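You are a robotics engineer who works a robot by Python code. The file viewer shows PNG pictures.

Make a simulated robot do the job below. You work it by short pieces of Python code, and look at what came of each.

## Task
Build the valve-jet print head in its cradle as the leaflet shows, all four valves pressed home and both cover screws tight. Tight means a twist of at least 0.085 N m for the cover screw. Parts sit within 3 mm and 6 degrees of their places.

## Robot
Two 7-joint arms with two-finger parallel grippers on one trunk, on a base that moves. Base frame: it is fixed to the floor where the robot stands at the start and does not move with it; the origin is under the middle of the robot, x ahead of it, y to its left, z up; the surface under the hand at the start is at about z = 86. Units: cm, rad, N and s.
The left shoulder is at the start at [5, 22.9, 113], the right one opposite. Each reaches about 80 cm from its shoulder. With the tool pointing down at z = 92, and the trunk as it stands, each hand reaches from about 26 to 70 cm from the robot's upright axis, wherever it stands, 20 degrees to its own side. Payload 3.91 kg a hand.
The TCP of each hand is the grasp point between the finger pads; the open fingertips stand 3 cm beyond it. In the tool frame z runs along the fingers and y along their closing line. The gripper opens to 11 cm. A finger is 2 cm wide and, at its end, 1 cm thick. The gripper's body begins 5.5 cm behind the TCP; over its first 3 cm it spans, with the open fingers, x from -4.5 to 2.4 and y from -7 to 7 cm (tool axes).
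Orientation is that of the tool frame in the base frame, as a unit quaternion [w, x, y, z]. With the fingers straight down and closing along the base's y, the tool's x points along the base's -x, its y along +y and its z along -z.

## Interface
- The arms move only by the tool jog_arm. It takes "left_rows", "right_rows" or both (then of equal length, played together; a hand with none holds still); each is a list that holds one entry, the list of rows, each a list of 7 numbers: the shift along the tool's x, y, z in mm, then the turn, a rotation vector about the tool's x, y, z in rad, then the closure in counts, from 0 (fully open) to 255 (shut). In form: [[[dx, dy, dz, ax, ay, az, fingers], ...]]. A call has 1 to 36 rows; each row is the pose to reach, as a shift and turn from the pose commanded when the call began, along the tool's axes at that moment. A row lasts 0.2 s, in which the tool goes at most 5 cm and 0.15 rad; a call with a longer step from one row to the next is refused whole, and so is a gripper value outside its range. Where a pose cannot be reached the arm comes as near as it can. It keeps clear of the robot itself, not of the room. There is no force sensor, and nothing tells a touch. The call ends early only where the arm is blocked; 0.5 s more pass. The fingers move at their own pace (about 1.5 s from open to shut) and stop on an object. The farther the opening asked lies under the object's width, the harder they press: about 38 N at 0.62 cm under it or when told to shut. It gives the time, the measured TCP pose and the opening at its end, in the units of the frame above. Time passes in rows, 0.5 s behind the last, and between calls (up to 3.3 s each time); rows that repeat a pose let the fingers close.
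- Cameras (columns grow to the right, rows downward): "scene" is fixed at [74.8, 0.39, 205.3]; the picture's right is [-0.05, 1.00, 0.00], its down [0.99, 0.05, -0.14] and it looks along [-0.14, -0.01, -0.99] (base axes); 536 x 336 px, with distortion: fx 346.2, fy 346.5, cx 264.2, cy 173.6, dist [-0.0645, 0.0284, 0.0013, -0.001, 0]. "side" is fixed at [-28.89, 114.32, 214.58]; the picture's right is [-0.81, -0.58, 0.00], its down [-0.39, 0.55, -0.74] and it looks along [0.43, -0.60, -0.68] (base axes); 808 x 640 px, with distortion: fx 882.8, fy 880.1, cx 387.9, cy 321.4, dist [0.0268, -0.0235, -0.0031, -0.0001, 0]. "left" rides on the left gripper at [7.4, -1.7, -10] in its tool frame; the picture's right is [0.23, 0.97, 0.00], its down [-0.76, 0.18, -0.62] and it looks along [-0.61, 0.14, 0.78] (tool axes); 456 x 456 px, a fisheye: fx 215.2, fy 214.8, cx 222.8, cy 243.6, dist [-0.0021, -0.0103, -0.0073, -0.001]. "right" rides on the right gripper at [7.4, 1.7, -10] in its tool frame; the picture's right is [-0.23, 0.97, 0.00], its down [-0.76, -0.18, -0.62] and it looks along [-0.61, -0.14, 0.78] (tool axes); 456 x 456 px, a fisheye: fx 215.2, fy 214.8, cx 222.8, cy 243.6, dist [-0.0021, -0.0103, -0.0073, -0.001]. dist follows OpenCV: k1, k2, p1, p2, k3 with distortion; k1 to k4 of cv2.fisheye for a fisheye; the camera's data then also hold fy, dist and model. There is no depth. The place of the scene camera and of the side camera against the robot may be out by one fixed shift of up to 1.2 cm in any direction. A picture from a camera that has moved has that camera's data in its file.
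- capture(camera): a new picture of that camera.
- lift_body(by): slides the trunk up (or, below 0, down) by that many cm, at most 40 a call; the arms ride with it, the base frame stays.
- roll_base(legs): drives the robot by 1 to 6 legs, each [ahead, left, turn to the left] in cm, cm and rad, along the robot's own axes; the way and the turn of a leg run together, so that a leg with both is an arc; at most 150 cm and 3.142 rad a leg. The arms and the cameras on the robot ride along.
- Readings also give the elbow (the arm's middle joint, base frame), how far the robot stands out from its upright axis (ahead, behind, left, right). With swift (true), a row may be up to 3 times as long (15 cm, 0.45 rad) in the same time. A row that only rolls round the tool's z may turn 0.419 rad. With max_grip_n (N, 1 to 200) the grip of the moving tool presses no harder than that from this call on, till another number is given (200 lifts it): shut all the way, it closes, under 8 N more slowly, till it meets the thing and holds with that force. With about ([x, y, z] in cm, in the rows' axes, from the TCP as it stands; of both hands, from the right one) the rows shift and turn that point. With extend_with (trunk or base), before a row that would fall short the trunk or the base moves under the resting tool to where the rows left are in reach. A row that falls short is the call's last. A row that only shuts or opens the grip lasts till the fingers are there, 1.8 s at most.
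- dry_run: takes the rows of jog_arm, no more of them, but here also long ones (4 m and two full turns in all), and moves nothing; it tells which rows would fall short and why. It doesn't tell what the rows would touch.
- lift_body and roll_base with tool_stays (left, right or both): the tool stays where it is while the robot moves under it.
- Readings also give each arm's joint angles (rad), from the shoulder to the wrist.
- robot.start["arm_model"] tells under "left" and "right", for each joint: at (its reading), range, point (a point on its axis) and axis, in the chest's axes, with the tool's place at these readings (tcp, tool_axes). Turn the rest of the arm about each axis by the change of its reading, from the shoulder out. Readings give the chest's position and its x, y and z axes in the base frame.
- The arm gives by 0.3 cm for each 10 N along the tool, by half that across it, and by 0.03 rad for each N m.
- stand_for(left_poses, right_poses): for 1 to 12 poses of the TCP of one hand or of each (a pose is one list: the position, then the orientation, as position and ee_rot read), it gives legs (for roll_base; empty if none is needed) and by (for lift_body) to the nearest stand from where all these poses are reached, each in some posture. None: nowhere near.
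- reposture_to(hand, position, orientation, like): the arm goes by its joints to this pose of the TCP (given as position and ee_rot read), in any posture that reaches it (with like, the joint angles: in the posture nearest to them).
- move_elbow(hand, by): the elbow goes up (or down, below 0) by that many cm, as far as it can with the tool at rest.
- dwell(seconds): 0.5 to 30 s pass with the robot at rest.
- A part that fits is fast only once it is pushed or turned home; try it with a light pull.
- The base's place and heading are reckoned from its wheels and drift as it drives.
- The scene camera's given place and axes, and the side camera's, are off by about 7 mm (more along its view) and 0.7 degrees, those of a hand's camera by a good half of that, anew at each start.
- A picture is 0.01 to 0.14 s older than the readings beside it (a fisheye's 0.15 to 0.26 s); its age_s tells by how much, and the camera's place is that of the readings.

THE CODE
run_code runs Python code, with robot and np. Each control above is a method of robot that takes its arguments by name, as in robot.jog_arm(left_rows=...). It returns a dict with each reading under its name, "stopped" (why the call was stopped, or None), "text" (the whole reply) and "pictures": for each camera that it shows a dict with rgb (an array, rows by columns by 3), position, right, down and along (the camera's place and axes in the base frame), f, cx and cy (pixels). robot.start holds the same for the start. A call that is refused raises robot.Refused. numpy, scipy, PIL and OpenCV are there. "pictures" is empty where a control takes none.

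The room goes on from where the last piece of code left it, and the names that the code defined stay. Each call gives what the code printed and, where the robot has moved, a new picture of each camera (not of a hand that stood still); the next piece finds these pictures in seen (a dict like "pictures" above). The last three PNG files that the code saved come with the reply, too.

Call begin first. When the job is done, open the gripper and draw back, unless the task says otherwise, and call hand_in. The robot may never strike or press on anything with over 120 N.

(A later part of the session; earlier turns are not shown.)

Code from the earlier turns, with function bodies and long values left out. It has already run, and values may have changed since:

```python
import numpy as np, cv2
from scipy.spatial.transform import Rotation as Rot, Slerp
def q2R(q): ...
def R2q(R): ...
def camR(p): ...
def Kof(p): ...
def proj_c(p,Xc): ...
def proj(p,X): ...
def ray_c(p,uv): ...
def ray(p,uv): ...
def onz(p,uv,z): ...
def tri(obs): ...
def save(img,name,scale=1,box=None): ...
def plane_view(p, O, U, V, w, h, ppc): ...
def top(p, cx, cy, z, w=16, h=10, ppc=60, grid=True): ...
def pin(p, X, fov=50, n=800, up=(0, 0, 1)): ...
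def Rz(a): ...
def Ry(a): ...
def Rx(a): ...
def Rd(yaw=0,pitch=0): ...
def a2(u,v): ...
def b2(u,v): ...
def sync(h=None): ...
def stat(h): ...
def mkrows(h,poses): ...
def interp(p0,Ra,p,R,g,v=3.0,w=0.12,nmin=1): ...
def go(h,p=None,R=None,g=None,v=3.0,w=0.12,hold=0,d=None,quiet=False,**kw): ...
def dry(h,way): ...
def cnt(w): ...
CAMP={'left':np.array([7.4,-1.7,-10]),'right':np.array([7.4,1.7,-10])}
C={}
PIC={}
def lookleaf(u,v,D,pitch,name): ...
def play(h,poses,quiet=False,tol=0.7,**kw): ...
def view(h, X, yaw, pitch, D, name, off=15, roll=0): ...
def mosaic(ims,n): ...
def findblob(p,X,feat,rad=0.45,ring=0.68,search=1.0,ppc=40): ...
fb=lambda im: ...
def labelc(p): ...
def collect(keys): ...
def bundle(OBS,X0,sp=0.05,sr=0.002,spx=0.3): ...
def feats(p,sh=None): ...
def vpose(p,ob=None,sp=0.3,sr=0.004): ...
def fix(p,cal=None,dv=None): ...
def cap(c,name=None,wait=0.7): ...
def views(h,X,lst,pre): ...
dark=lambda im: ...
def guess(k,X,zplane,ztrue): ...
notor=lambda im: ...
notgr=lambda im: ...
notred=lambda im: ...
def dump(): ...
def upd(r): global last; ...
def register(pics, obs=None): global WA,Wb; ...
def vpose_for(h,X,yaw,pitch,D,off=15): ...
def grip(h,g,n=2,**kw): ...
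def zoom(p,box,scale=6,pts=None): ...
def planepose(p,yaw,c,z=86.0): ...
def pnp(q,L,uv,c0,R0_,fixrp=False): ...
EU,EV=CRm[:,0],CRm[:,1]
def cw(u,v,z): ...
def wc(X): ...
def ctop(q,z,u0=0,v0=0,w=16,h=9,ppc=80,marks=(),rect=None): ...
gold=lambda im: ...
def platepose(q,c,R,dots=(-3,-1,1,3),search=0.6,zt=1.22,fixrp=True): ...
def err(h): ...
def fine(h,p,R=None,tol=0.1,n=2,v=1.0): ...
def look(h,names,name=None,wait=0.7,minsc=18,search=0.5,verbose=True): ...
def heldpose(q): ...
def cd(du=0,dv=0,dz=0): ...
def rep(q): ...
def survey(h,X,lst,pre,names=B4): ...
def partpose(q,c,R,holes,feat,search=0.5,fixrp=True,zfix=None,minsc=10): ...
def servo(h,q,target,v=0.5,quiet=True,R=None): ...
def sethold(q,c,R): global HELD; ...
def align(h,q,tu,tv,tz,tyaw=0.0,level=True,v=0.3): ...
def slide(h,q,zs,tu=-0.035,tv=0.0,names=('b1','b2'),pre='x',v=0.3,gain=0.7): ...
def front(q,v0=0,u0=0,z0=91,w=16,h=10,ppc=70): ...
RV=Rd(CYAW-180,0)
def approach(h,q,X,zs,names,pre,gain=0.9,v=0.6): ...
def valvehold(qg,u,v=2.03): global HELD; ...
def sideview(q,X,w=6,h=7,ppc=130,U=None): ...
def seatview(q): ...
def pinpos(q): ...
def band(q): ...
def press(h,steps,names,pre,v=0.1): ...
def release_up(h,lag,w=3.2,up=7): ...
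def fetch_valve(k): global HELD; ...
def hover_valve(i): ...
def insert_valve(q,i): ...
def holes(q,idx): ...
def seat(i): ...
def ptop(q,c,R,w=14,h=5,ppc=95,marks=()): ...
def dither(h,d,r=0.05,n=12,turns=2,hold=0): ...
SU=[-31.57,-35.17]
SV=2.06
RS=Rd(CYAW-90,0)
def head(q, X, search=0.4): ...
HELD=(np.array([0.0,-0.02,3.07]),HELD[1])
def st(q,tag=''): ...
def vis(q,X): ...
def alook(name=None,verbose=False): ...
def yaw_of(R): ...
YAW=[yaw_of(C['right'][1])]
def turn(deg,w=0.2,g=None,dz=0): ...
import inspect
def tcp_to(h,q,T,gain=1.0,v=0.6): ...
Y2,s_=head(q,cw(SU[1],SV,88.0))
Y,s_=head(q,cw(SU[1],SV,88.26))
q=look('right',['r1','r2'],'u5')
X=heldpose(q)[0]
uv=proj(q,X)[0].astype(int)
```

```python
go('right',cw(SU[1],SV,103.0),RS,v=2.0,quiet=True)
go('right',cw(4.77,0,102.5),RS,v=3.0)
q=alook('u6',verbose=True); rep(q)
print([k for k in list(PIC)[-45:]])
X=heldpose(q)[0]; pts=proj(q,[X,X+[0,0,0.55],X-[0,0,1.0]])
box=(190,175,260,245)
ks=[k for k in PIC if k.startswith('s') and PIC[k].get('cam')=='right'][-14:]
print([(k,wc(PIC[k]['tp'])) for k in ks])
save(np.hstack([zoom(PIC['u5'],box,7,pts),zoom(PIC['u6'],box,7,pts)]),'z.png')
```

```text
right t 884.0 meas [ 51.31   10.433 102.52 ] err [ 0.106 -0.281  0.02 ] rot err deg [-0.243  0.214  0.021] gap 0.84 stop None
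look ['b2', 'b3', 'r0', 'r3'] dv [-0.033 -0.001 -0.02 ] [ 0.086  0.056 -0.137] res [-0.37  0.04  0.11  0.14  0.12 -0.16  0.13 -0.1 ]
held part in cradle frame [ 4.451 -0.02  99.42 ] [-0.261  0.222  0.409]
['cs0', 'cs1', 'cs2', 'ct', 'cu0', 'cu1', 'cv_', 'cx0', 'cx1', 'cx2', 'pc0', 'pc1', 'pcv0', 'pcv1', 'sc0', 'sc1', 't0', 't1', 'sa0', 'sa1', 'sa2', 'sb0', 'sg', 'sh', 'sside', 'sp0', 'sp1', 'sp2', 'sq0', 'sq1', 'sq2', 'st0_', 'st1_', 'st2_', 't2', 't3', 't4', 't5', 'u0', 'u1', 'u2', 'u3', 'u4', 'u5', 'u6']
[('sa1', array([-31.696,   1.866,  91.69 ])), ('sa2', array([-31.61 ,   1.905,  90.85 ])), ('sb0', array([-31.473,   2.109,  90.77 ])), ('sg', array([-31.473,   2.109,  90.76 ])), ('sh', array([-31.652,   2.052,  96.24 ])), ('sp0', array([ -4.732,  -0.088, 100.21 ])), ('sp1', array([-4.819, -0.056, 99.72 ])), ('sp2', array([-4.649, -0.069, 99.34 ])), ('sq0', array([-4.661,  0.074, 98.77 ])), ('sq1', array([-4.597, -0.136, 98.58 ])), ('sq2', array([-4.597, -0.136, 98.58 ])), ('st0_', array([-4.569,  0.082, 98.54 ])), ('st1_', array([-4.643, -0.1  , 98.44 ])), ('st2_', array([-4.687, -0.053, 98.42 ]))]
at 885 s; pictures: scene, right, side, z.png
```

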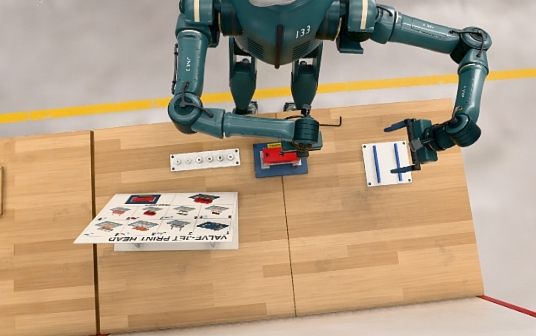

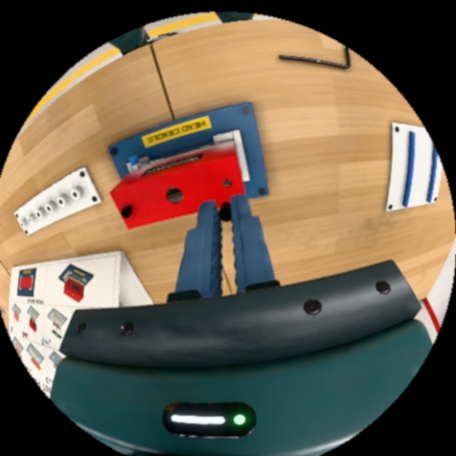

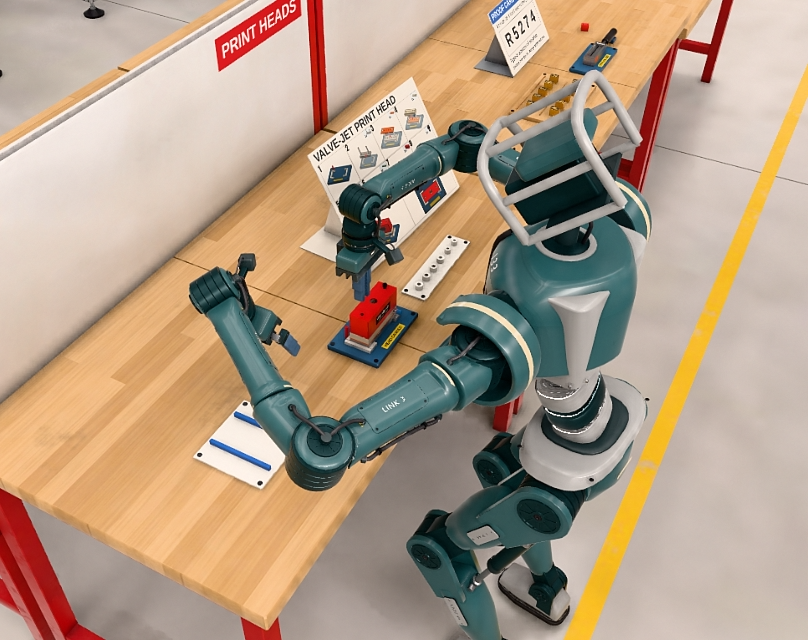

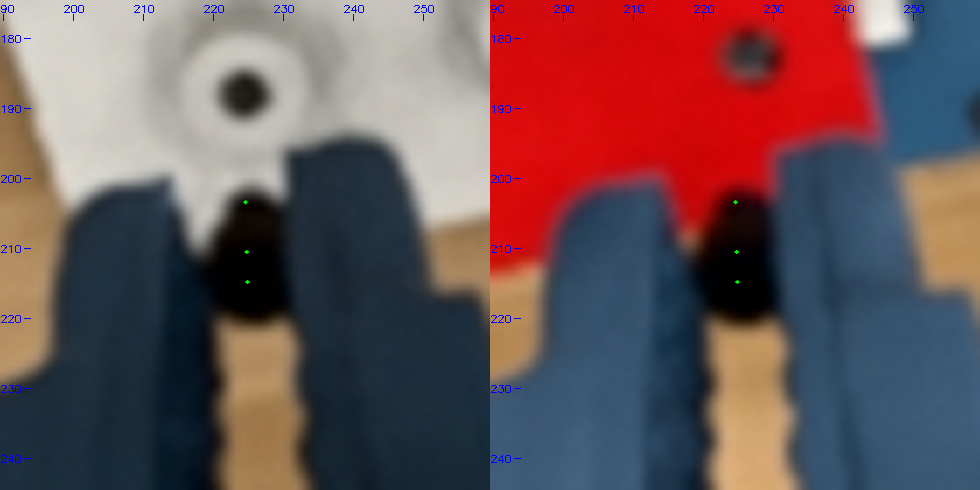

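```python
save(np.hstack([zoom(PIC['sh'],(205,190,245,230),12,pts),zoom(PIC['u5'],(205,190,245,230),12,pts)]),'z2.png')
def hole(q,u,v):
    # centroid of the not-red area on the cover's top
    im=plane_view(q,cw(u,v,95.0),EU,EV,1.6,1.6,100).astype(float); r=im[...,0]-0.5*(im[...,1]+im[...,2])
    bg=np.median(r); m=np.clip((bg*0.8-r)/(bg*0.5),0,1); yy,xx=np.mgrid[:m.shape[0],:m.shape[1]]; H,W=m.shape
    m*=np.hypot(xx-W/2,yy-H/2)<55
    return u+((m*xx).sum()/m.sum()-(W-1)/2)/100, v+((m*yy).sum()/m.sum()-(H-1)/2)/100, np.sqrt(m.sum()/np.pi)/100
print('hole',hole(q,4.77,0))
print('hole in t5',hole(fix(PIC['t5']),4.77,0))
go('right',d=cd(0.25,0,-1.8),v=0.8,quiet=True)
q=alook('u7',verbose=True); rep(q); print('hole',hole(q,4.77,0))
save(zoom(q,box,10,np.vstack([pts,proj(q,cw(4.77,0,95))])),'z.png')
```

```text
hole (np.float64(4.704882117640601), np.float64(0.08061746614412157), np.float64(0.34512317059625786))
hole in t5 (np.float64(4.748365686139295), np.float64(0.09383772911692062), np.float64(0.3177417877377901))
look ['b2', 'b3', 'r0', 'r3'] dv [-0.036 -0.137 -0.036] [ 0.045  0.051 -0.129] res [-0.34  0.11  0.03  0.12  0.09 -0.09  0.15 -0.23]
held part in cradle frame [ 4.761  0.023 97.624] [-0.253  0.264  0.409]
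hole (np.float64(4.739746262318424), np.float64(0.07922474723030618), np.float64(0.3308551095848394))
at 886 s; pictures: scene, right, side, z2.png, z.png
```

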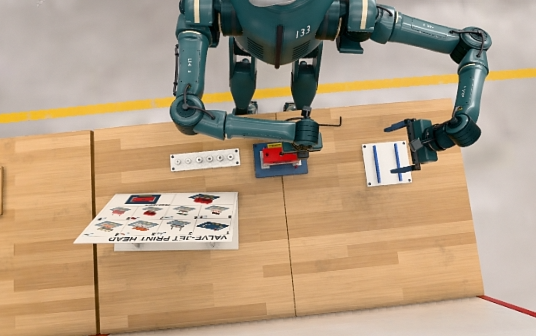

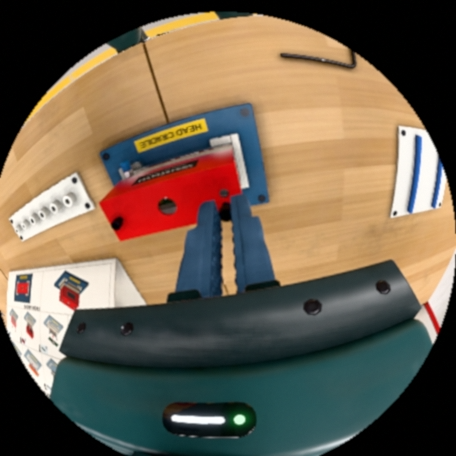

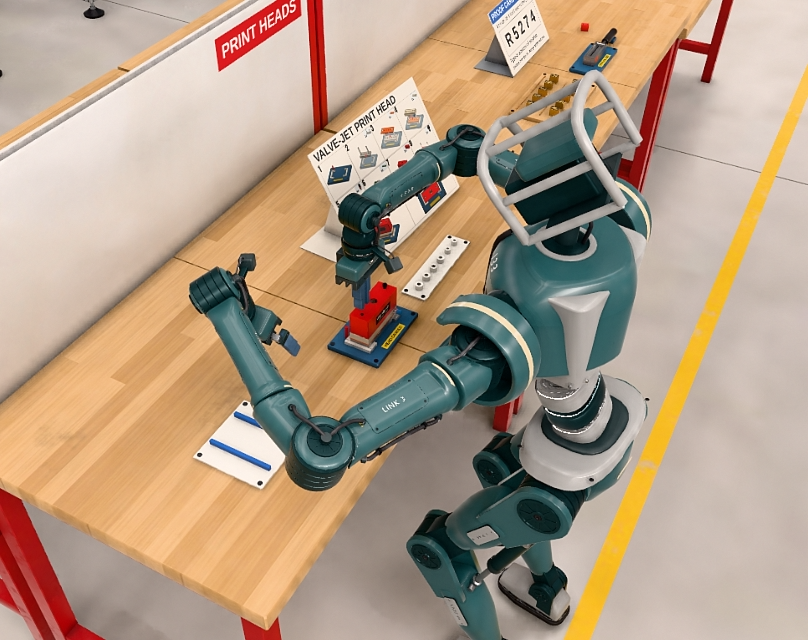

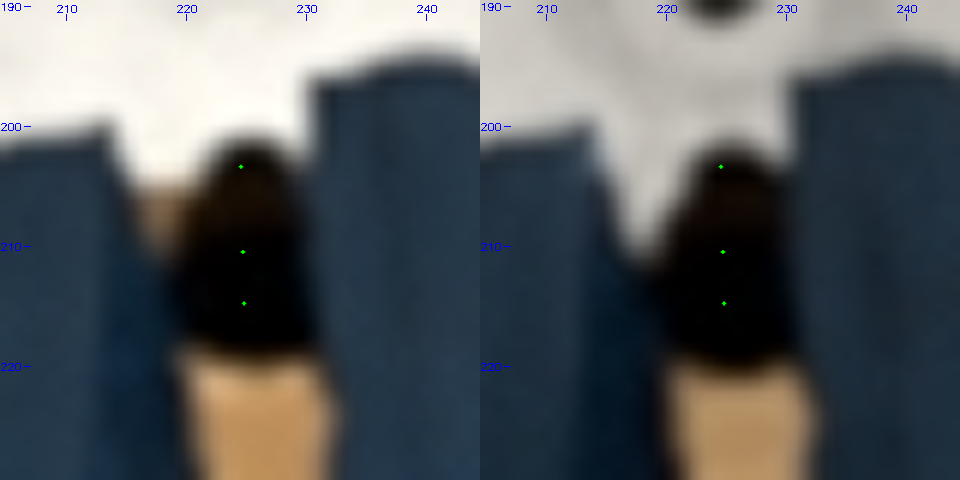

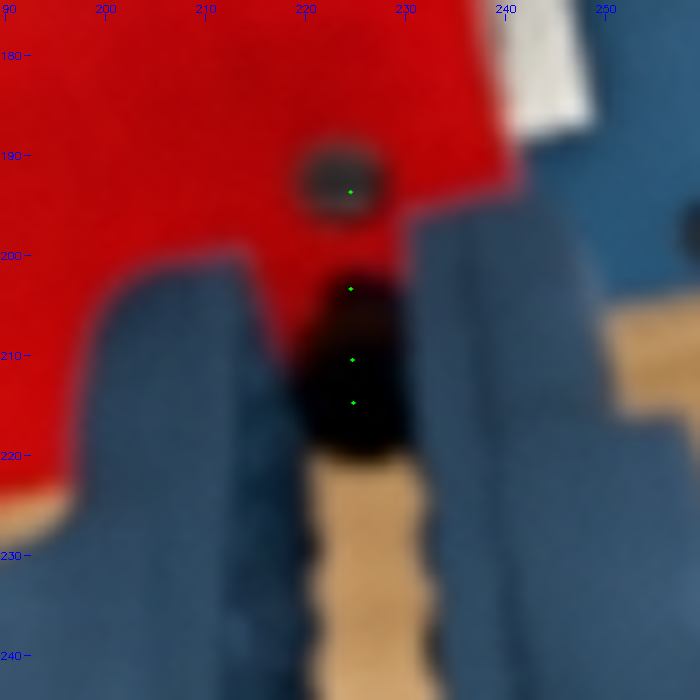

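```python
def unproj(q,uv,z):
    from scipy.optimize import least_squares
    s=least_squares(lambda x: proj(q,cw(x[0],x[1],z))[0]-np.array(uv),wc(q['Tp'])[:2]); return cw(s.x[0],s.x[1],z)
X=heldpose(q)[0]; T=unproj(q,(225.8,204.3),X[2]-1.0); dl=q['TR'].T@(T-(X+q['TR']@[0,0,1.0])); print(wc(T),dl)
HELD1=HELD; HELD=(HELD1[0]+np.array([dl[0],dl[1],0]),HELD1[1]); print(HELD[0])
def slide2(q,zs,tu,tv,pre,gain=0.7):
    for i,z in enumerate(zs):
        w_=wc(heldpose(q)[0])
        go('right',d=cd(gain*(tu-w_[0]),gain*(tv-w_[1]),z-w_[2]),v=0.3,quiet=True)
        q=alook(pre+str(i)); w_=st(q,'%.2f'%z); print('   err',*err('right'),q['names'])
        if w_[2]-z>0.25: print('blocked?'); break
    return q
q=slide2(q,[97.0,96.5,96.25],4.74,0.07,'v')
save(np.hstack([zoom(fix(PIC[k]),(205,185,245,230),8,proj(fix(PIC[k]),cw(4.74,0.08,95))) for k in ('v0','v1','v2')]),'z.png')
```

```text
[ 4.826 -0.067 96.624] [-0.095  0.066 -0.001]
[-0.095  0.046  3.07 ]
97.00 screw [ 4.734 -0.015 97.049] lag 0.04 yaw lag -0.12 gap 0.84
   err [ 0.099 -0.136  0.104] [-0.129  0.221  0.021] ['b2', 'b3', 'r0', 'r3']
96.50 screw [ 4.75   0.07  96.469] lag 0.01 yaw lag -0.12 gap 0.84
   err [ 0.058 -0.233  0.013] [-0.129  0.221  0.021] ['b2', 'b3', 'r3']
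96.25 screw [ 4.76   0.083 96.23 ] lag -0.01 yaw lag -0.11 gap 0.84
   err [-0.142 -0.276 -0.038] [-0.243  0.214  0.021] ['b2', 'b3', 'r3']
at 891 s; pictures: scene, right, side, z.png
```

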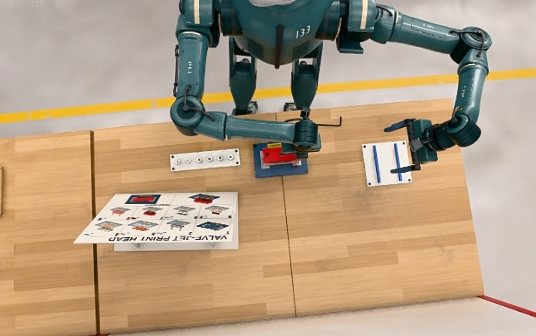

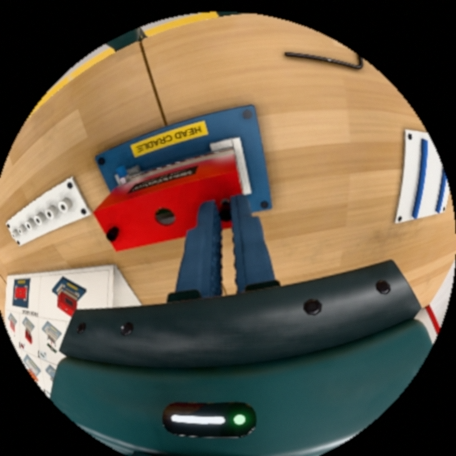

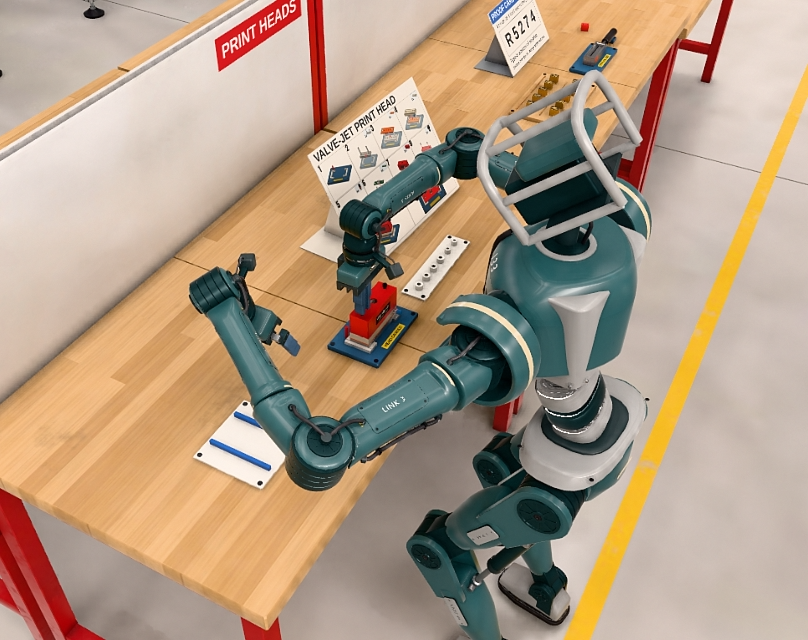

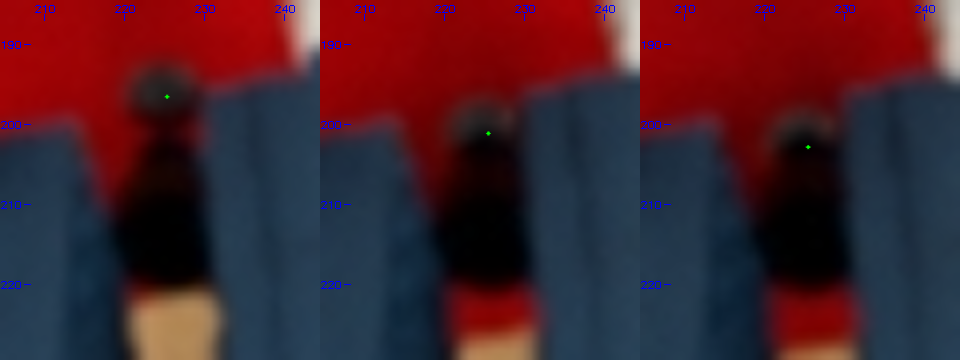

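```python
q=slide2(q,[95.85],4.72,0.08,'w')
w_=wc(heldpose(q)[0])
if w_[2]<95.95:
    dither('right',[0,0,95.5-w_[2]],r=0.04); q=alook('w1'); st(q,'dither')
save(np.hstack([zoom(fix(PIC[k]),(205,185,245,230),8,proj(fix(PIC[k]),cw(4.74,0.08,95))) for k in ('w0','w1') if k in PIC]),'z.png')
```

```text
95.85 screw [ 4.746  0.061 95.876] lag 0.02 yaw lag -0.11 gap 0.84
   err [-0.058 -0.118  0.012] [-0.129  0.221  0.021] ['b2', 'b3', 'r3']
dither screw [ 4.753  0.028 95.463] lag -0.02 yaw lag -0.14 gap 0.84
at 895 s; pictures: scene, right, side, z.png
```

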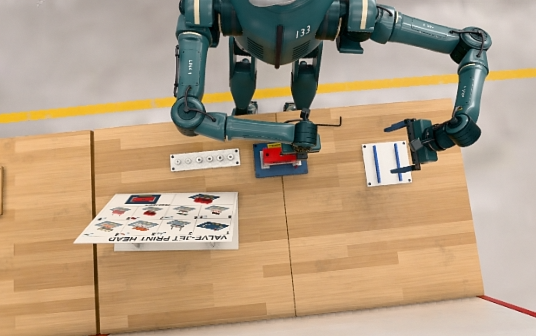

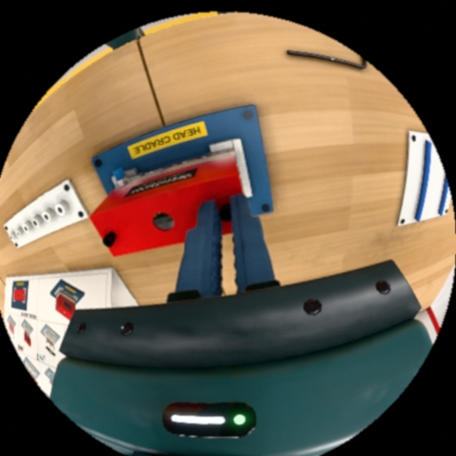

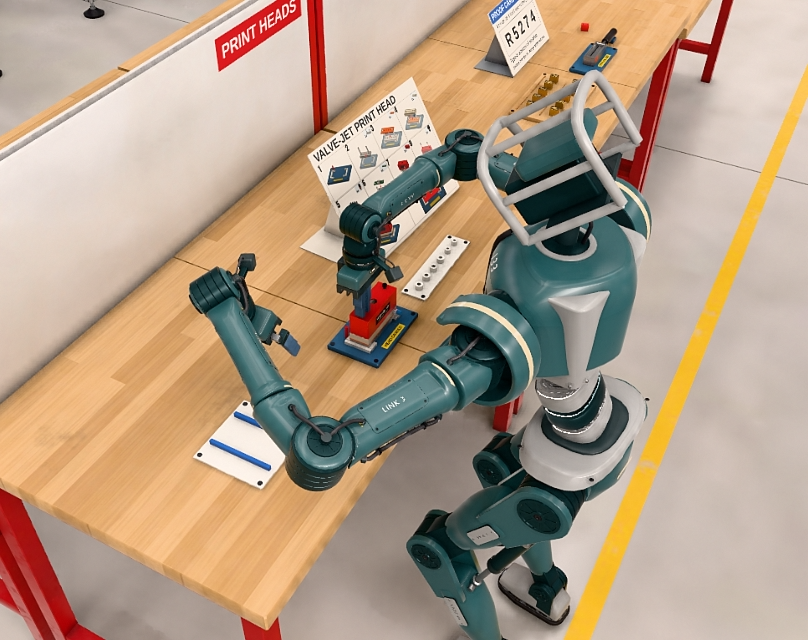

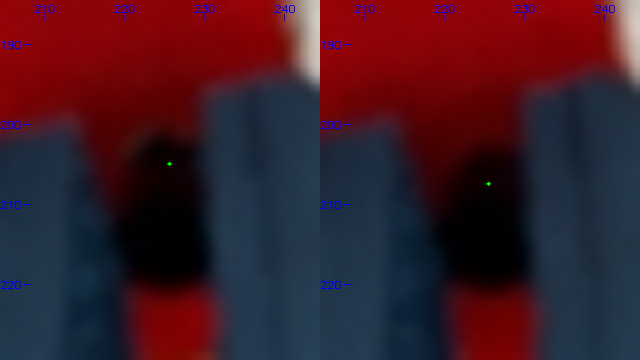

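```python
dither('right',[0,0,-0.2],r=0.03,n=8); q=alook('w2'); st(q,'press'); print(*err('right'))
print(last['right_joint_angles'] if 'right_joint_angles' in last else [k for k in last])
print(robot.start['arm_model']['right'])
save(np.hstack([zoom(fix(PIC[k]),(205,185,245,230),8,proj(fix(PIC[k]),cw(4.74,0.08,95))) for k in ('w1','w2') if k in PIC]),'z.png')
```

```text
press screw [ 4.76   0.016 95.468] lag 0.19 yaw lag -0.08 gap 0.84
[ 0.032 -0.188  0.198] [-0.007  0.114  0.136]
['stopped', 'text', 't', 'left_position', 'left_ee_rot', 'left_finger_gap', 'left_joint angles', 'left_elbow', 'right_position', 'right_ee_rot', 'right_finger_gap', 'right_joint angles', 'right_elbow', 'trunk travel left (down, up)', 'robot x, y, heading', 'stands out', 'chest position', 'chest axes', 'pictures']
{'at': [1.94185, 0.72763, -1.26519, 1.82474, -1.12504, 2.00992, -1.89909], 'range': [[-1.15192, 2.96706], [-0.40143, 2.56563], [-2.56563, 2.56563], [0.03491, 2.51327], [-2.86234, 2.86234], [-2.00713, 2.00713], [-3.00197, 3.00197]], 'point': [[5.0, -16.46, 0.0], [5.0, -22.9, 0.0], [11.47, -29.09, 2.52], [27.54, -42.09, 9.41], [31.93, -34.8, 14.28], [37.88, -17.33, 22.97], [37.88, -17.33, 17.47]], 'axis': [[0.0, -1.0, 0.0], [0.3625, 0.0, -0.932], [0.6959, -0.6651, 0.2707], [-0.5322, -0.2247, 0.8162], [0.2917, 0.8564, 0.4259], [-0.9466, 0.3225, -0.0002], [0.0005, 0.0007, -1.0]], 'slides': [False, False, False, False, False, False, False], 'tcp': [37.89, -17.32, 3.97], 'tool_axes': [[-1.0, 0.0001, -0.0005], [0.0001, 1.0, 0.0007], [0.0005, 0.0007, -1.0]]}
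at 898 s; pictures: scene, side, z.png
```

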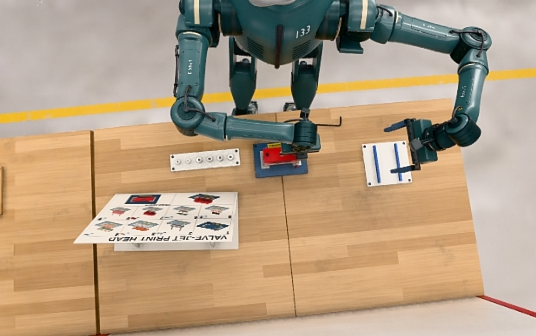

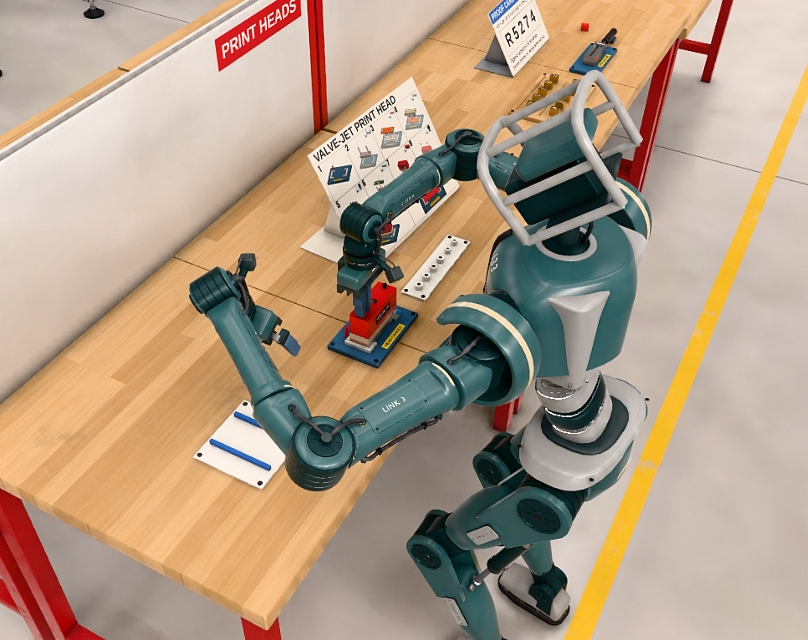

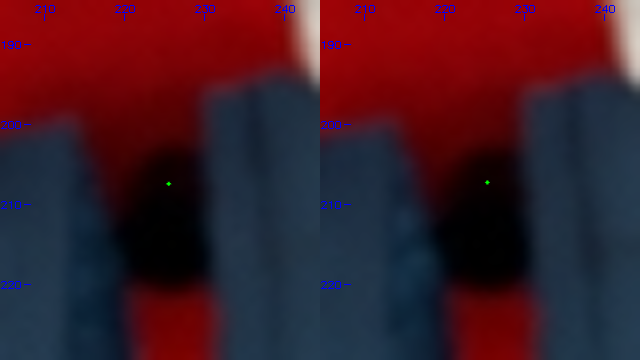

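```python
print(last['right_joint angles'],YAW)
for i in range(3):
    turn(-90); q=alook('x%d'%i); st(q,'yaw %.0f'%YAW[0]); print('  ',*err('right'),q['names'],last['right_joint angles'][6])
```

```text
[1.658, 0.047, -1.604, 1.573, -1.484, 1.541, -1.749] [np.float64(7.399999999999977)]
yaw -83 screw [ 4.705  0.065 95.449] lag 0.17 yaw lag -0.22 gap 0.84
   [ 0.022 -0.068  0.298] [ 0.248 -0.065 -0.137] ['b0', 'b3'] -0.182
yaw -173 screw [ 4.7    0.136 95.407] lag 0.12 yaw lag -0.35 gap 0.84
   [ 0.202 -0.188  0.128] [ 0.122 -0.107 -0.093] ['b0', 'b1', 'r0', 'r3'] 1.375
yaw -263 screw [ 4.755  0.105 95.431] lag 0.15 yaw lag -0.32 gap 0.84
   [ 0.042 -0.208  0.088] [-0.313 -0.183 -0.213] ['b2', 'b3'] 2.925
at 906 s; pictures: scene, right, side
```

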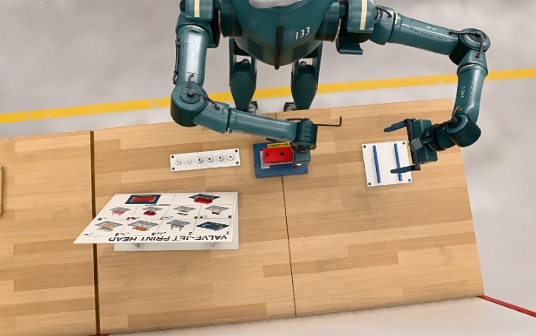

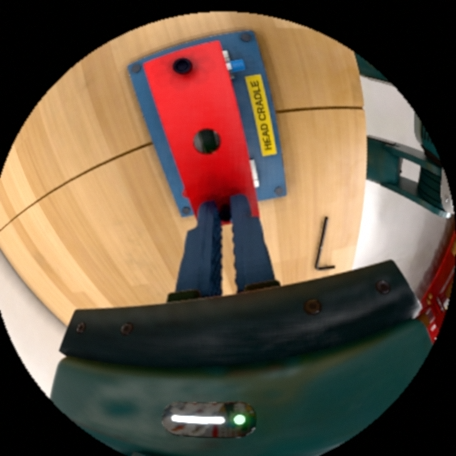

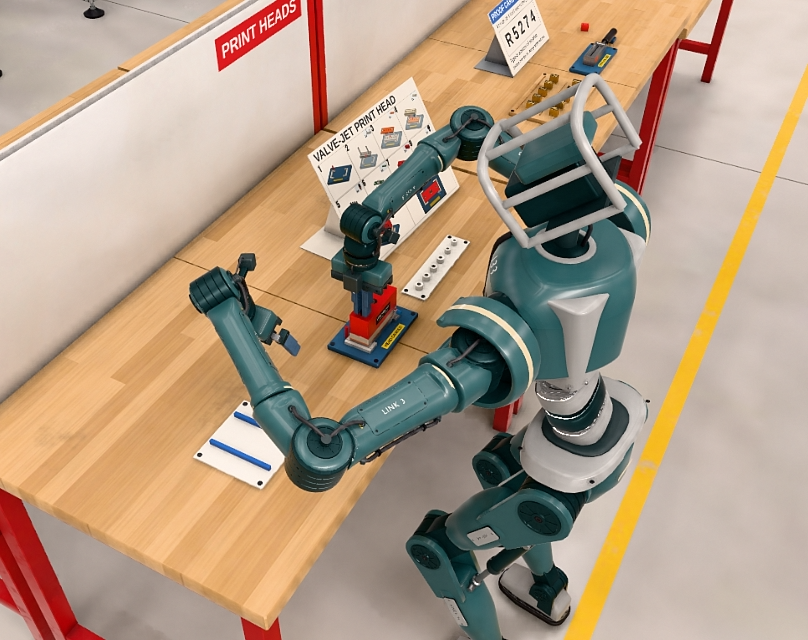

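```python
go('right',d=[0,0,0.4],v=0.3,quiet=True); q=alook('x3'); st(q,'pull'); print(*err('right'))
go('right',d=[0,0,-0.25],v=0.3,quiet=True); q=alook('x4'); st(q,'back'); print(*err('right'))
grip('right',cnt(2.4),quiet=True)
go('right',d=[0,0,2.0],v=0.6,quiet=True)
turn(7.4-YAW[0],w=0.35)
q=alook('x5',verbose=True); st(q,'up')
go('right',d=[0,0,4.0],v=1.5,quiet=True)
go('right',cw(-24,0,108),RS,v=3.5)
for a in [(7,55,20,5),(7,62,14,5),(30,65,13,5),(60,70,13,5)]:
    p,R=vpose_for('left',cw(0,0,95.3),*a); print(a,wc(p),wc(p+R@CAMP['left'])); dry('left',p,R)
```

```text
pull screw [ 4.75   0.211 95.473] lag -0.21 yaw lag -0.34 gap 0.84
[-0.078 -0.338 -0.242] [-0.096  0.237 -0.213]
back screw [ 4.786  0.143 95.476] lag 0.04 yaw lag -0.35 gap 0.84
[ 0.122 -0.178  0.118] [-0.183  0.313 -0.213]
look ['b2', 'b3', 'r0', 'r3'] dv [-0.027 -0.043 -0.049] [ 0.095  0.052 -0.074] res [-0.36  0.13  0.06  0.07  0.13 -0.11  0.18 -0.18]
up screw [ 4.759  0.08  97.411] lag -0.02 yaw lag -0.51 gap 2.49
right t 918.2 meas [ 54.707 -17.92  108.27 ] err [-0.195 -0.102  0.27 ] rot err deg [ 0.122 -0.107 -0.207] gap 2.49 stop None
(7, 55, 20, 5) [  0.734   4.858 105.613] [ -0.882  17.305 105.288]
Traceback (most recent call last):
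  File "code108", line 10, in <module>
    p,R=vpose_for('left',cw(0,0,95.3),*a); print(a,wc(p),wc(p+R@CAMP['left'])); dry('left',p,R)
                                                                                ~~~^^^^^^^^^^^^
TypeError: dry() takes 2 positional arguments but 3 were given
at 918 s; pictures: scene, right, side
```

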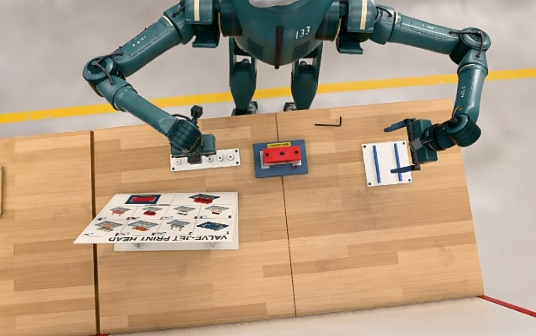

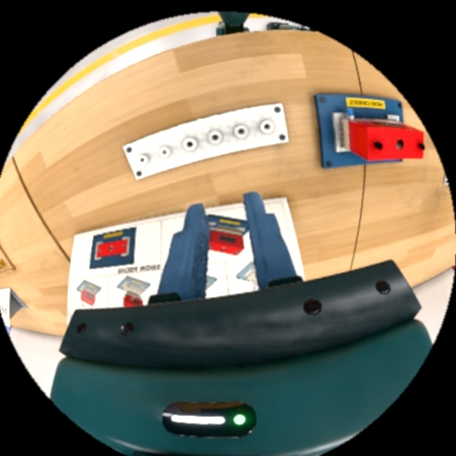

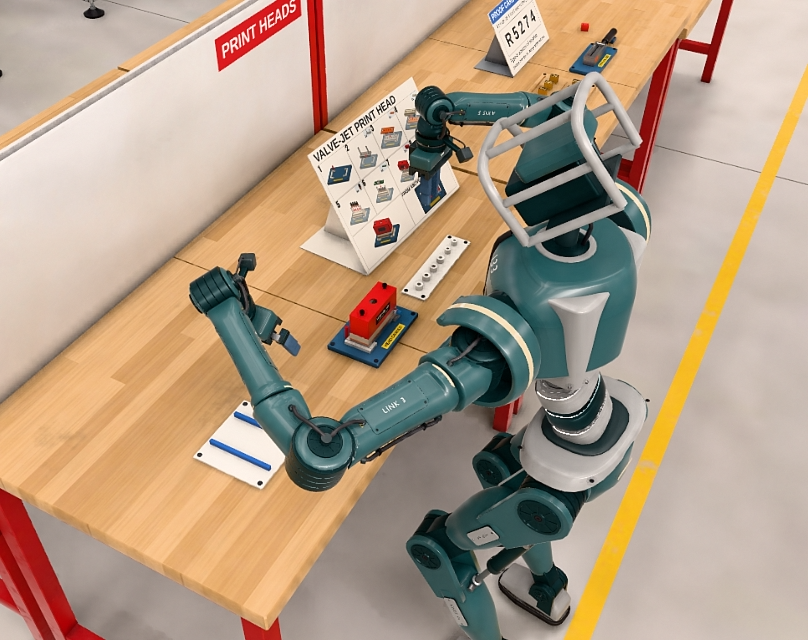

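```python
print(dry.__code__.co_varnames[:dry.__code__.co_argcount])
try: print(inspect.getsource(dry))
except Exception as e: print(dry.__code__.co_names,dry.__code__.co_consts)
for a in [(7,55,20,5),(7,62,14,5),(-20,65,13,5),(-50,70,13,5),(-82.6,75,13,5)]:
    p,R=vpose_for('left',cw(0,0,95.3),*a); print(a,wc(p),wc(p+R@CAMP['left']))
    try: print(dry('left',[(p,R,0)]))
    except Exception as e: print('E',repr(e))
```

```text
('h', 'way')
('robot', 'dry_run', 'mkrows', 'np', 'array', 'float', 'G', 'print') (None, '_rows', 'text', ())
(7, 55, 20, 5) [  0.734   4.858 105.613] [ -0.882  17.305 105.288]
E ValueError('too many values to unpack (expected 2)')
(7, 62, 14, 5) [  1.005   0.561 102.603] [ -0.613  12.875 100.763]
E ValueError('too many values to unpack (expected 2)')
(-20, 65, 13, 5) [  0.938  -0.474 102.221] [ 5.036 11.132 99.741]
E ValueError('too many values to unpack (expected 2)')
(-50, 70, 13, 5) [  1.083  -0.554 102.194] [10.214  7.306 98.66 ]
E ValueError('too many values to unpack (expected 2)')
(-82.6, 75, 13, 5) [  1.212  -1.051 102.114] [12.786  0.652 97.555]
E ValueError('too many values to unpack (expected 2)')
at 918 s; pictures: none, as the robot has not moved
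```

```python
p0,R0=vpose_for('left',cw(0,0,95.3),7,55,20,5)
for a in [(7,55,20,5),(7,62,14,5),(-20,65,13,5),(-50,70,13,5)]:
    p,R=vpose_for('left',cw(0,0,95.3),*a); print(a)
    try: dry('left',[(p0,R0),(p,R)])
    except Exception as e: print('E',repr(e))
```

```text
(7, 55, 20, 5)
left hand would fall short: row 2 (row 2: the arm would meet the robot's body; short by 9.0 cm and 0.96 rad; no clear posture reaches the last pose from here; it does with the base -7.1 cm ahead and 7.1 to the left; with extend_with the robot looks for a place from which the rows are in reach)
(7, 62, 14, 5)
left hand would fall short: row 2 (row 2: the arm would meet the robot's body; short by 5.5 cm and 0.995 rad; another posture of the arm reaches the last pose; with extend_with the robot looks for a place from which the rows are in reach)
(-20, 65, 13, 5)
left hand would fall short: row 2 (row 2: the arm would meet the robot's body; short by 5.6 cm and 1.082 rad; another posture of the arm reaches the last pose; with extend_with the robot looks for a place from which the rows are in reach)
(-50, 70, 13, 5)
left hand would fall short: row 2 (row 2: joint 4 at its end (1 is at the shoulder); short by 7.5 cm and 1.449 rad; another posture of the arm reaches the last pose; with extend_with the robot looks for a place from which the rows are in reach)
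at 918 s; pictures: scene, side
```

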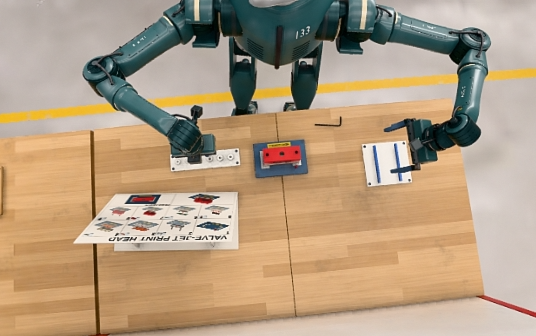

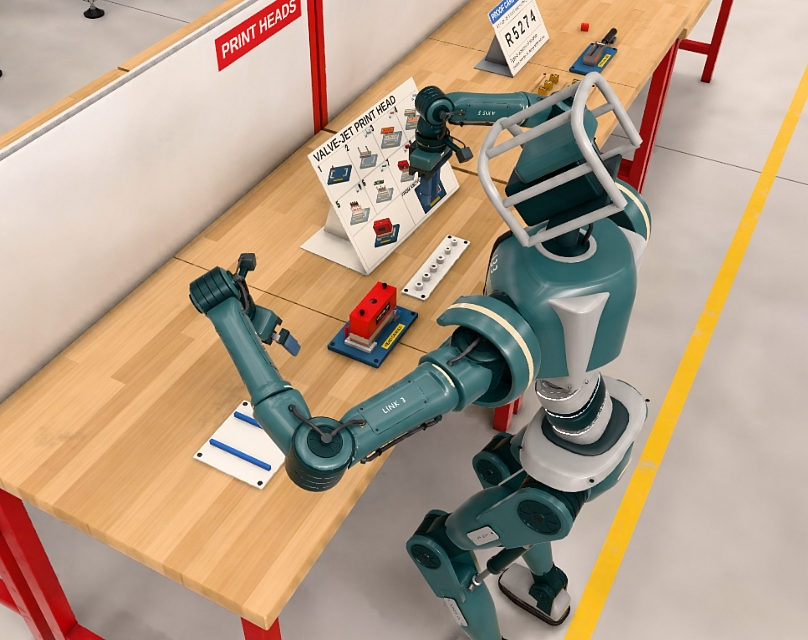

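```python
for a in [(7,55,16,5),(7,62,14,5),(20,65,13,5),(35,70,13,5),(7,75,12,0)]:
    p,R=vpose_for('right',cw(0,0,95.3),*a); print(a,wc(p),wc(p+R@CAMP['right']))
    try: dry('right',[(cw(0,0,108),RS),(p+[0,0,4],R),(p,R)])
    except Exception as e: print('E',repr(e))
print(last['stands out'],last['chest position'],last['trunk travel left (down, up)'])
```

```text
(7, 55, 16, 5) [-1.014  7.555 99.019] [-0.796 14.485 88.551]
right hand would fall short: row 2, 3 (row 2: the arm would meet the robot's body; short by 3.1 cm and 0.663 rad; no clear posture reaches the last pose from here; it does with the base 0.0 cm ahead and 10.0 to the left; it does with the tool turned by [0.087, 0.0, -0.244] rad about the base axes; with extend_with the robot looks for a place from which the rows are in reach)
(7, 62, 14, 5) [-0.912  6.257 99.129] [-0.702 11.86  87.895]
right hand would fall short: row 2, 3 (row 2: the arm would meet the robot's body; short by 2.4 cm and 0.628 rad; another posture of the arm reaches the last pose; with extend_with the robot looks for a place from which the rows are in reach)
(20, 65, 13, 5) [-2.105  5.293 99.369] [-3.031 10.218 87.857]
right hand would fall short: row 2, 3 (row 2: joint 5 at its end (1 is at the shoulder); short by 1.6 cm and 0.454 rad; another posture of the arm reaches the last pose; with extend_with the robot looks for a place from which the rows are in reach)
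(35, 70, 13, 5) [-3.557  4.863 98.864] [-5.253  8.475 86.959]
right hand would fall short: row 2, 3 (row 2: joint 4, 5 at its end (1 is at the shoulder); short by 3.5 cm and 0.977 rad; another posture of the arm reaches the last pose; with extend_with the robot looks for a place from which the rows are in reach)
(7, 75, 12, 0) [-0.731  6.253 99.804] [-0.54   9.185 87.596]
right hand would fall short: row 2, 3 (row 2: joint 6 at its end (1 is at the shoulder); short by 2.2 cm and 0.663 rad; another posture of the arm reaches the last pose; with extend_with the robot looks for a place from which the rows are in reach)
[47.8, 29.5, 59.0, 51.5] [12.08, 3.26, 115.33] [-37.5, 12.8]
at 918 s; pictures: scene, side
```

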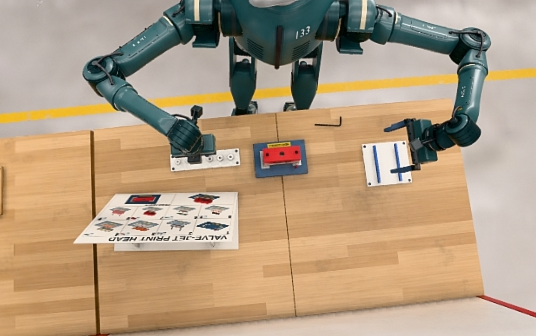

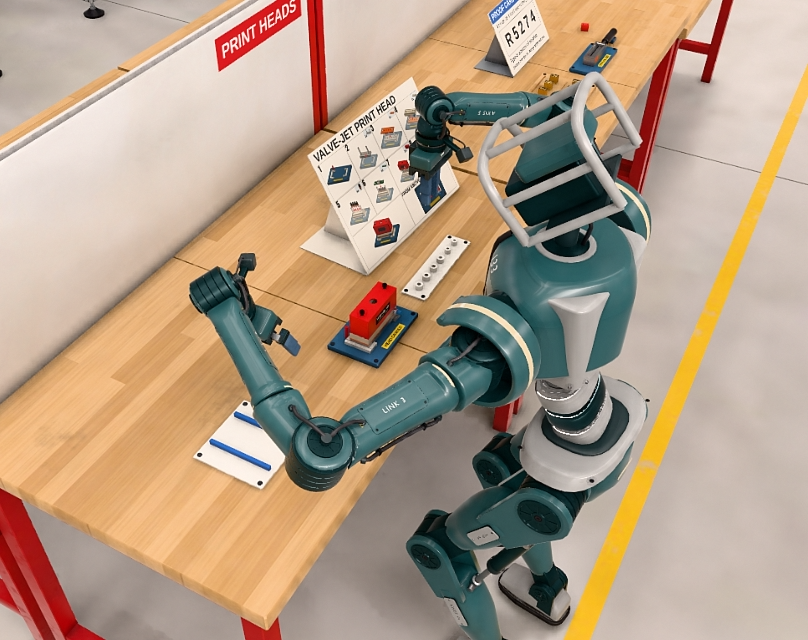

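```python
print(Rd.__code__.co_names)
R0=np.diag([-1.,1.,-1.]); print(np.abs(Rd(7.4)-RS).max(), np.abs(Rd(-82.6)-RV).max())
import types,dis
mine={'X','T','dl','box','pts','ks','p','R','a','w_','Y','Y2','s_','uv','zg','hole','unproj','f','k','i','Image','p0','R0','q','e','HELD1','slide2','tcp_to'}
def gl(co):
    s={x.argval for x in dis.get_instructions(co) if x.opname=='LOAD_GLOBAL'}
    for c in co.co_consts:
        if isinstance(c,types.CodeType): s|=gl(c)
    return s
for n_,o_ in list(globals().items()):
    if isinstance(o_,types.FunctionType) and o_.__globals__ is globals():
        c_=gl(o_.__code__)&mine
        if c_: print(n_,c_)
for a in [(7,55,16,5),(7,62,14,5),(20,65,13,5),(35,70,13,5),(7,75,12,0)]:
    p,R=vpose_for('right',cw(0,0,95.3),*a); print(a,wc(p),wc(p+R@CAMP['right']))
    dry('right',[(cw(0,0,108),RS),(p+[0,0,4],R),(p,R)])
```

```text
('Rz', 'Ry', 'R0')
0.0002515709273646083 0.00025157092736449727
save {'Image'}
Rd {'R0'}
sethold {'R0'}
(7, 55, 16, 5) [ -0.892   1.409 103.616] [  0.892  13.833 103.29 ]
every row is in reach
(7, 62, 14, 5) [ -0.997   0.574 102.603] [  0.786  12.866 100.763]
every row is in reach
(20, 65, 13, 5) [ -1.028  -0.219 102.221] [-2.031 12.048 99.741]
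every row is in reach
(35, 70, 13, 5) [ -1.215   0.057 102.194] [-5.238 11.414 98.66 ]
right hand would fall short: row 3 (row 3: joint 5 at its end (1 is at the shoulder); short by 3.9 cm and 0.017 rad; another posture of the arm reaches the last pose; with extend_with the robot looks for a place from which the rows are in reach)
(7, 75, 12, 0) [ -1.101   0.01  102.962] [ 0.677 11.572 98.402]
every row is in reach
at 918 s; pictures: scene, side
```

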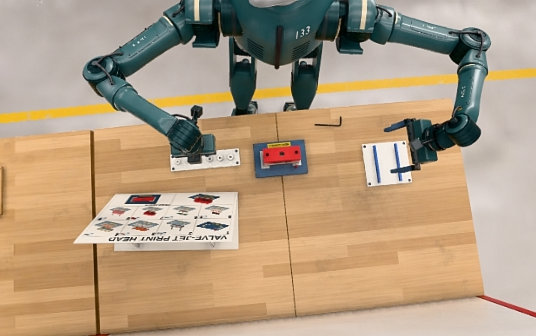

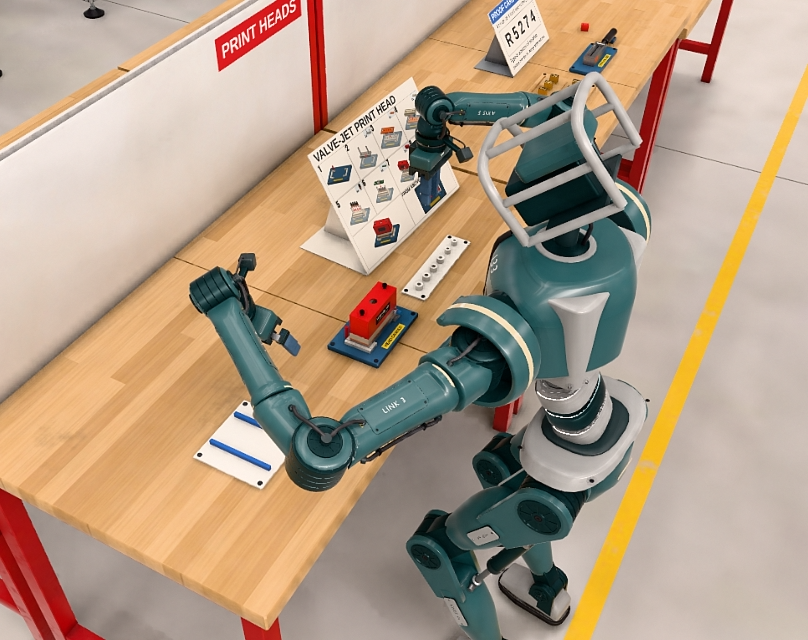

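```python
pV,RVw=vpose_for('right',cw(0,0,95.3),7.4,75,12,0)
def lowview(name,lat=0,fwd=0):
    go('right',cw(0,0,108),RS,v=3.0,quiet=True)
    go('right',pV+[0,0,4],RVw,v=2.0,quiet=True); go('right',pV+cd(lat,-fwd,0),RVw,v=1.0,quiet=True)
    return look('right',['b2','b3'],name)
q=lowview('lv0')
def show(q,name):
    ims=[front(q,v0=0,u0=u,z0=95.3,w=3,h=2.4,ppc=200) for u in (4.74,-4.68)]
    save(np.hstack(ims),name)
show(q,'z.png')
```

```text
at 925 s; pictures: scene, right, side, z.png
```

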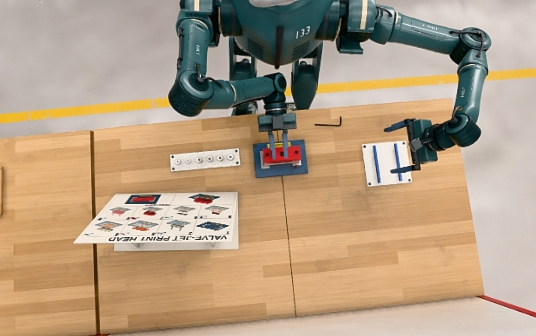

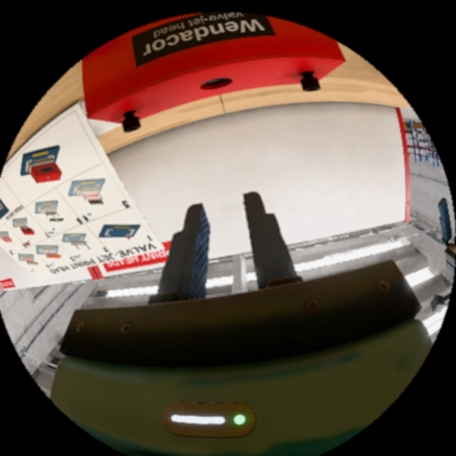

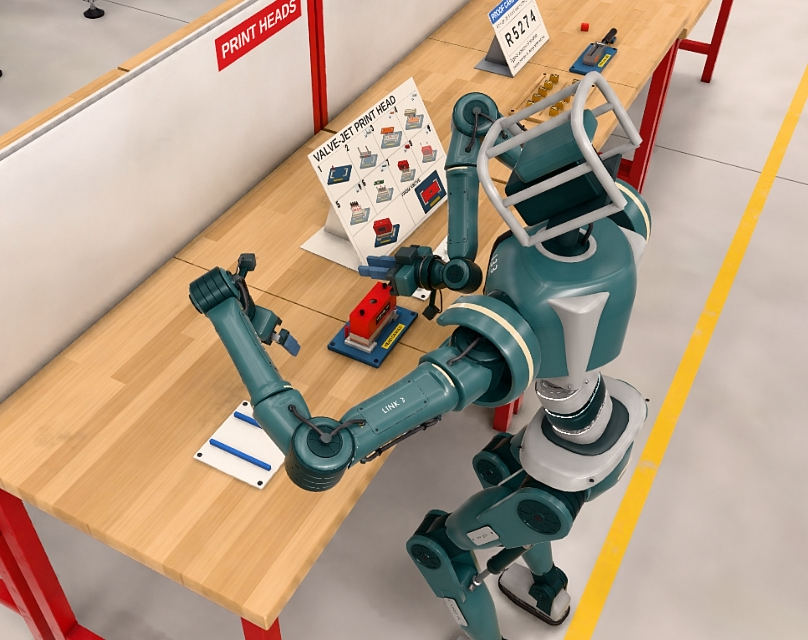

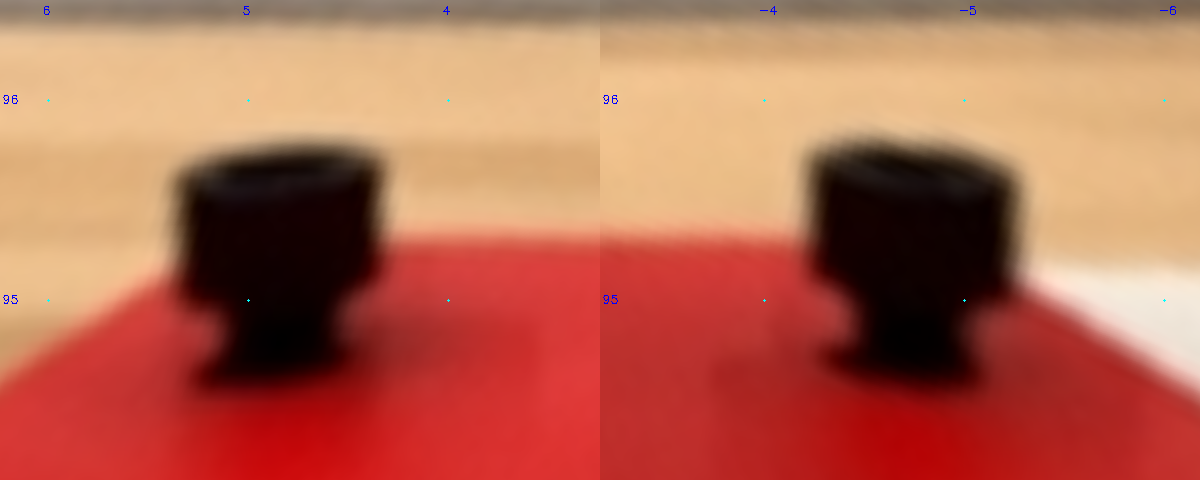

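```python
def leaveview():
    go('right',d=[0,0,4],v=1.5,quiet=True); go('right',cw(0,0,108),RS,v=2.0,quiet=True); YAW[0]=7.4
HELD=HELD1
def yaw_of(q): return np.degrees(Rot.from_matrix(q['TR']@C['right'][1].T).as_rotvec()[2])
def centre(u,v,z,tol=0.06,n=3):
    for i in range(n+1):
        q=alook('cc'); w=wc(heldpose(q)[0]); e=np.array([u-w[0],v-w[1],z-q['Tp'][2]])
        if np.abs(e).max()<tol or i==n: break
        go('right',d=cd(*(0.8*e)),v=0.3,quiet=True)
    return q,e
def stroke(u,v,z,y0,y1,F=20,tag='k'):
    turn(y0-YAW[0],w=0.38)
    q,e=centre(u,v,z,tol=0.08)
    assert np.abs(e[:2]).max()<0.2 and abs(e[2])<0.15,e
    grip('right',255,n=2,max_grip_n=F,quiet=True); g0=last['right_finger_gap']
    turn(y1-YAW[0],w=0.25)
    qa=alook(tag+'a'); ga=last['right_finger_gap']; ma=err('right')[1][2]
    grip('right',cnt(2.3),quiet=True)
    qb=alook(tag+'b'); mb=err('right')[1][2]
    print(tag,'start e',np.round(e,2),'gap',g0,ga,'end',np.round(wc(qa['Tp']),2),'opened',np.round(wc(qb['Tp']),2),'windup seen %.2f read %.2f'%(yaw_of(qa)-yaw_of(qb),ma-mb),len(qa['names']),'j7',last['right_joint angles'][6])
leaveview()
go('right',cw(-4.68,0.03,102)+[0,0.2,0],RS,g=cnt(2.3),v=2.0,quiet=True)
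q=alook('cc'); tcp_to('right',q,cw(-4.68,0.03,99.6),v=0.8)
q,e=centre(-4.68,0.03,98.3); print(e,last['right_joint angles'])
stroke(-4.68,0.03,98.3,7.4,-263,tag='k0')
stroke(-4.68,0.03,98.3,40,-280,tag='k1')
```

```text
[-0.098  0.012 -0.015] [1.815, 0.316, -1.785, 1.775, -1.363, 1.393, -1.855]
k0 start e [-0.   -0.   -0.02] gap 0.92 0.92 end [-4.65  0.05 98.26] opened [-4.65  0.05 98.27] windup seen -0.03 read 0.00 4 j7 2.649
k1 start e [-0.01 -0.06 -0.02] gap 0.88 0.88 end [-4.65 -0.03 98.37] opened [-4.66 -0.03 98.37] windup seen -0.02 read 0.00 5 j7 2.909
at 962 s; pictures: scene, right, side
```

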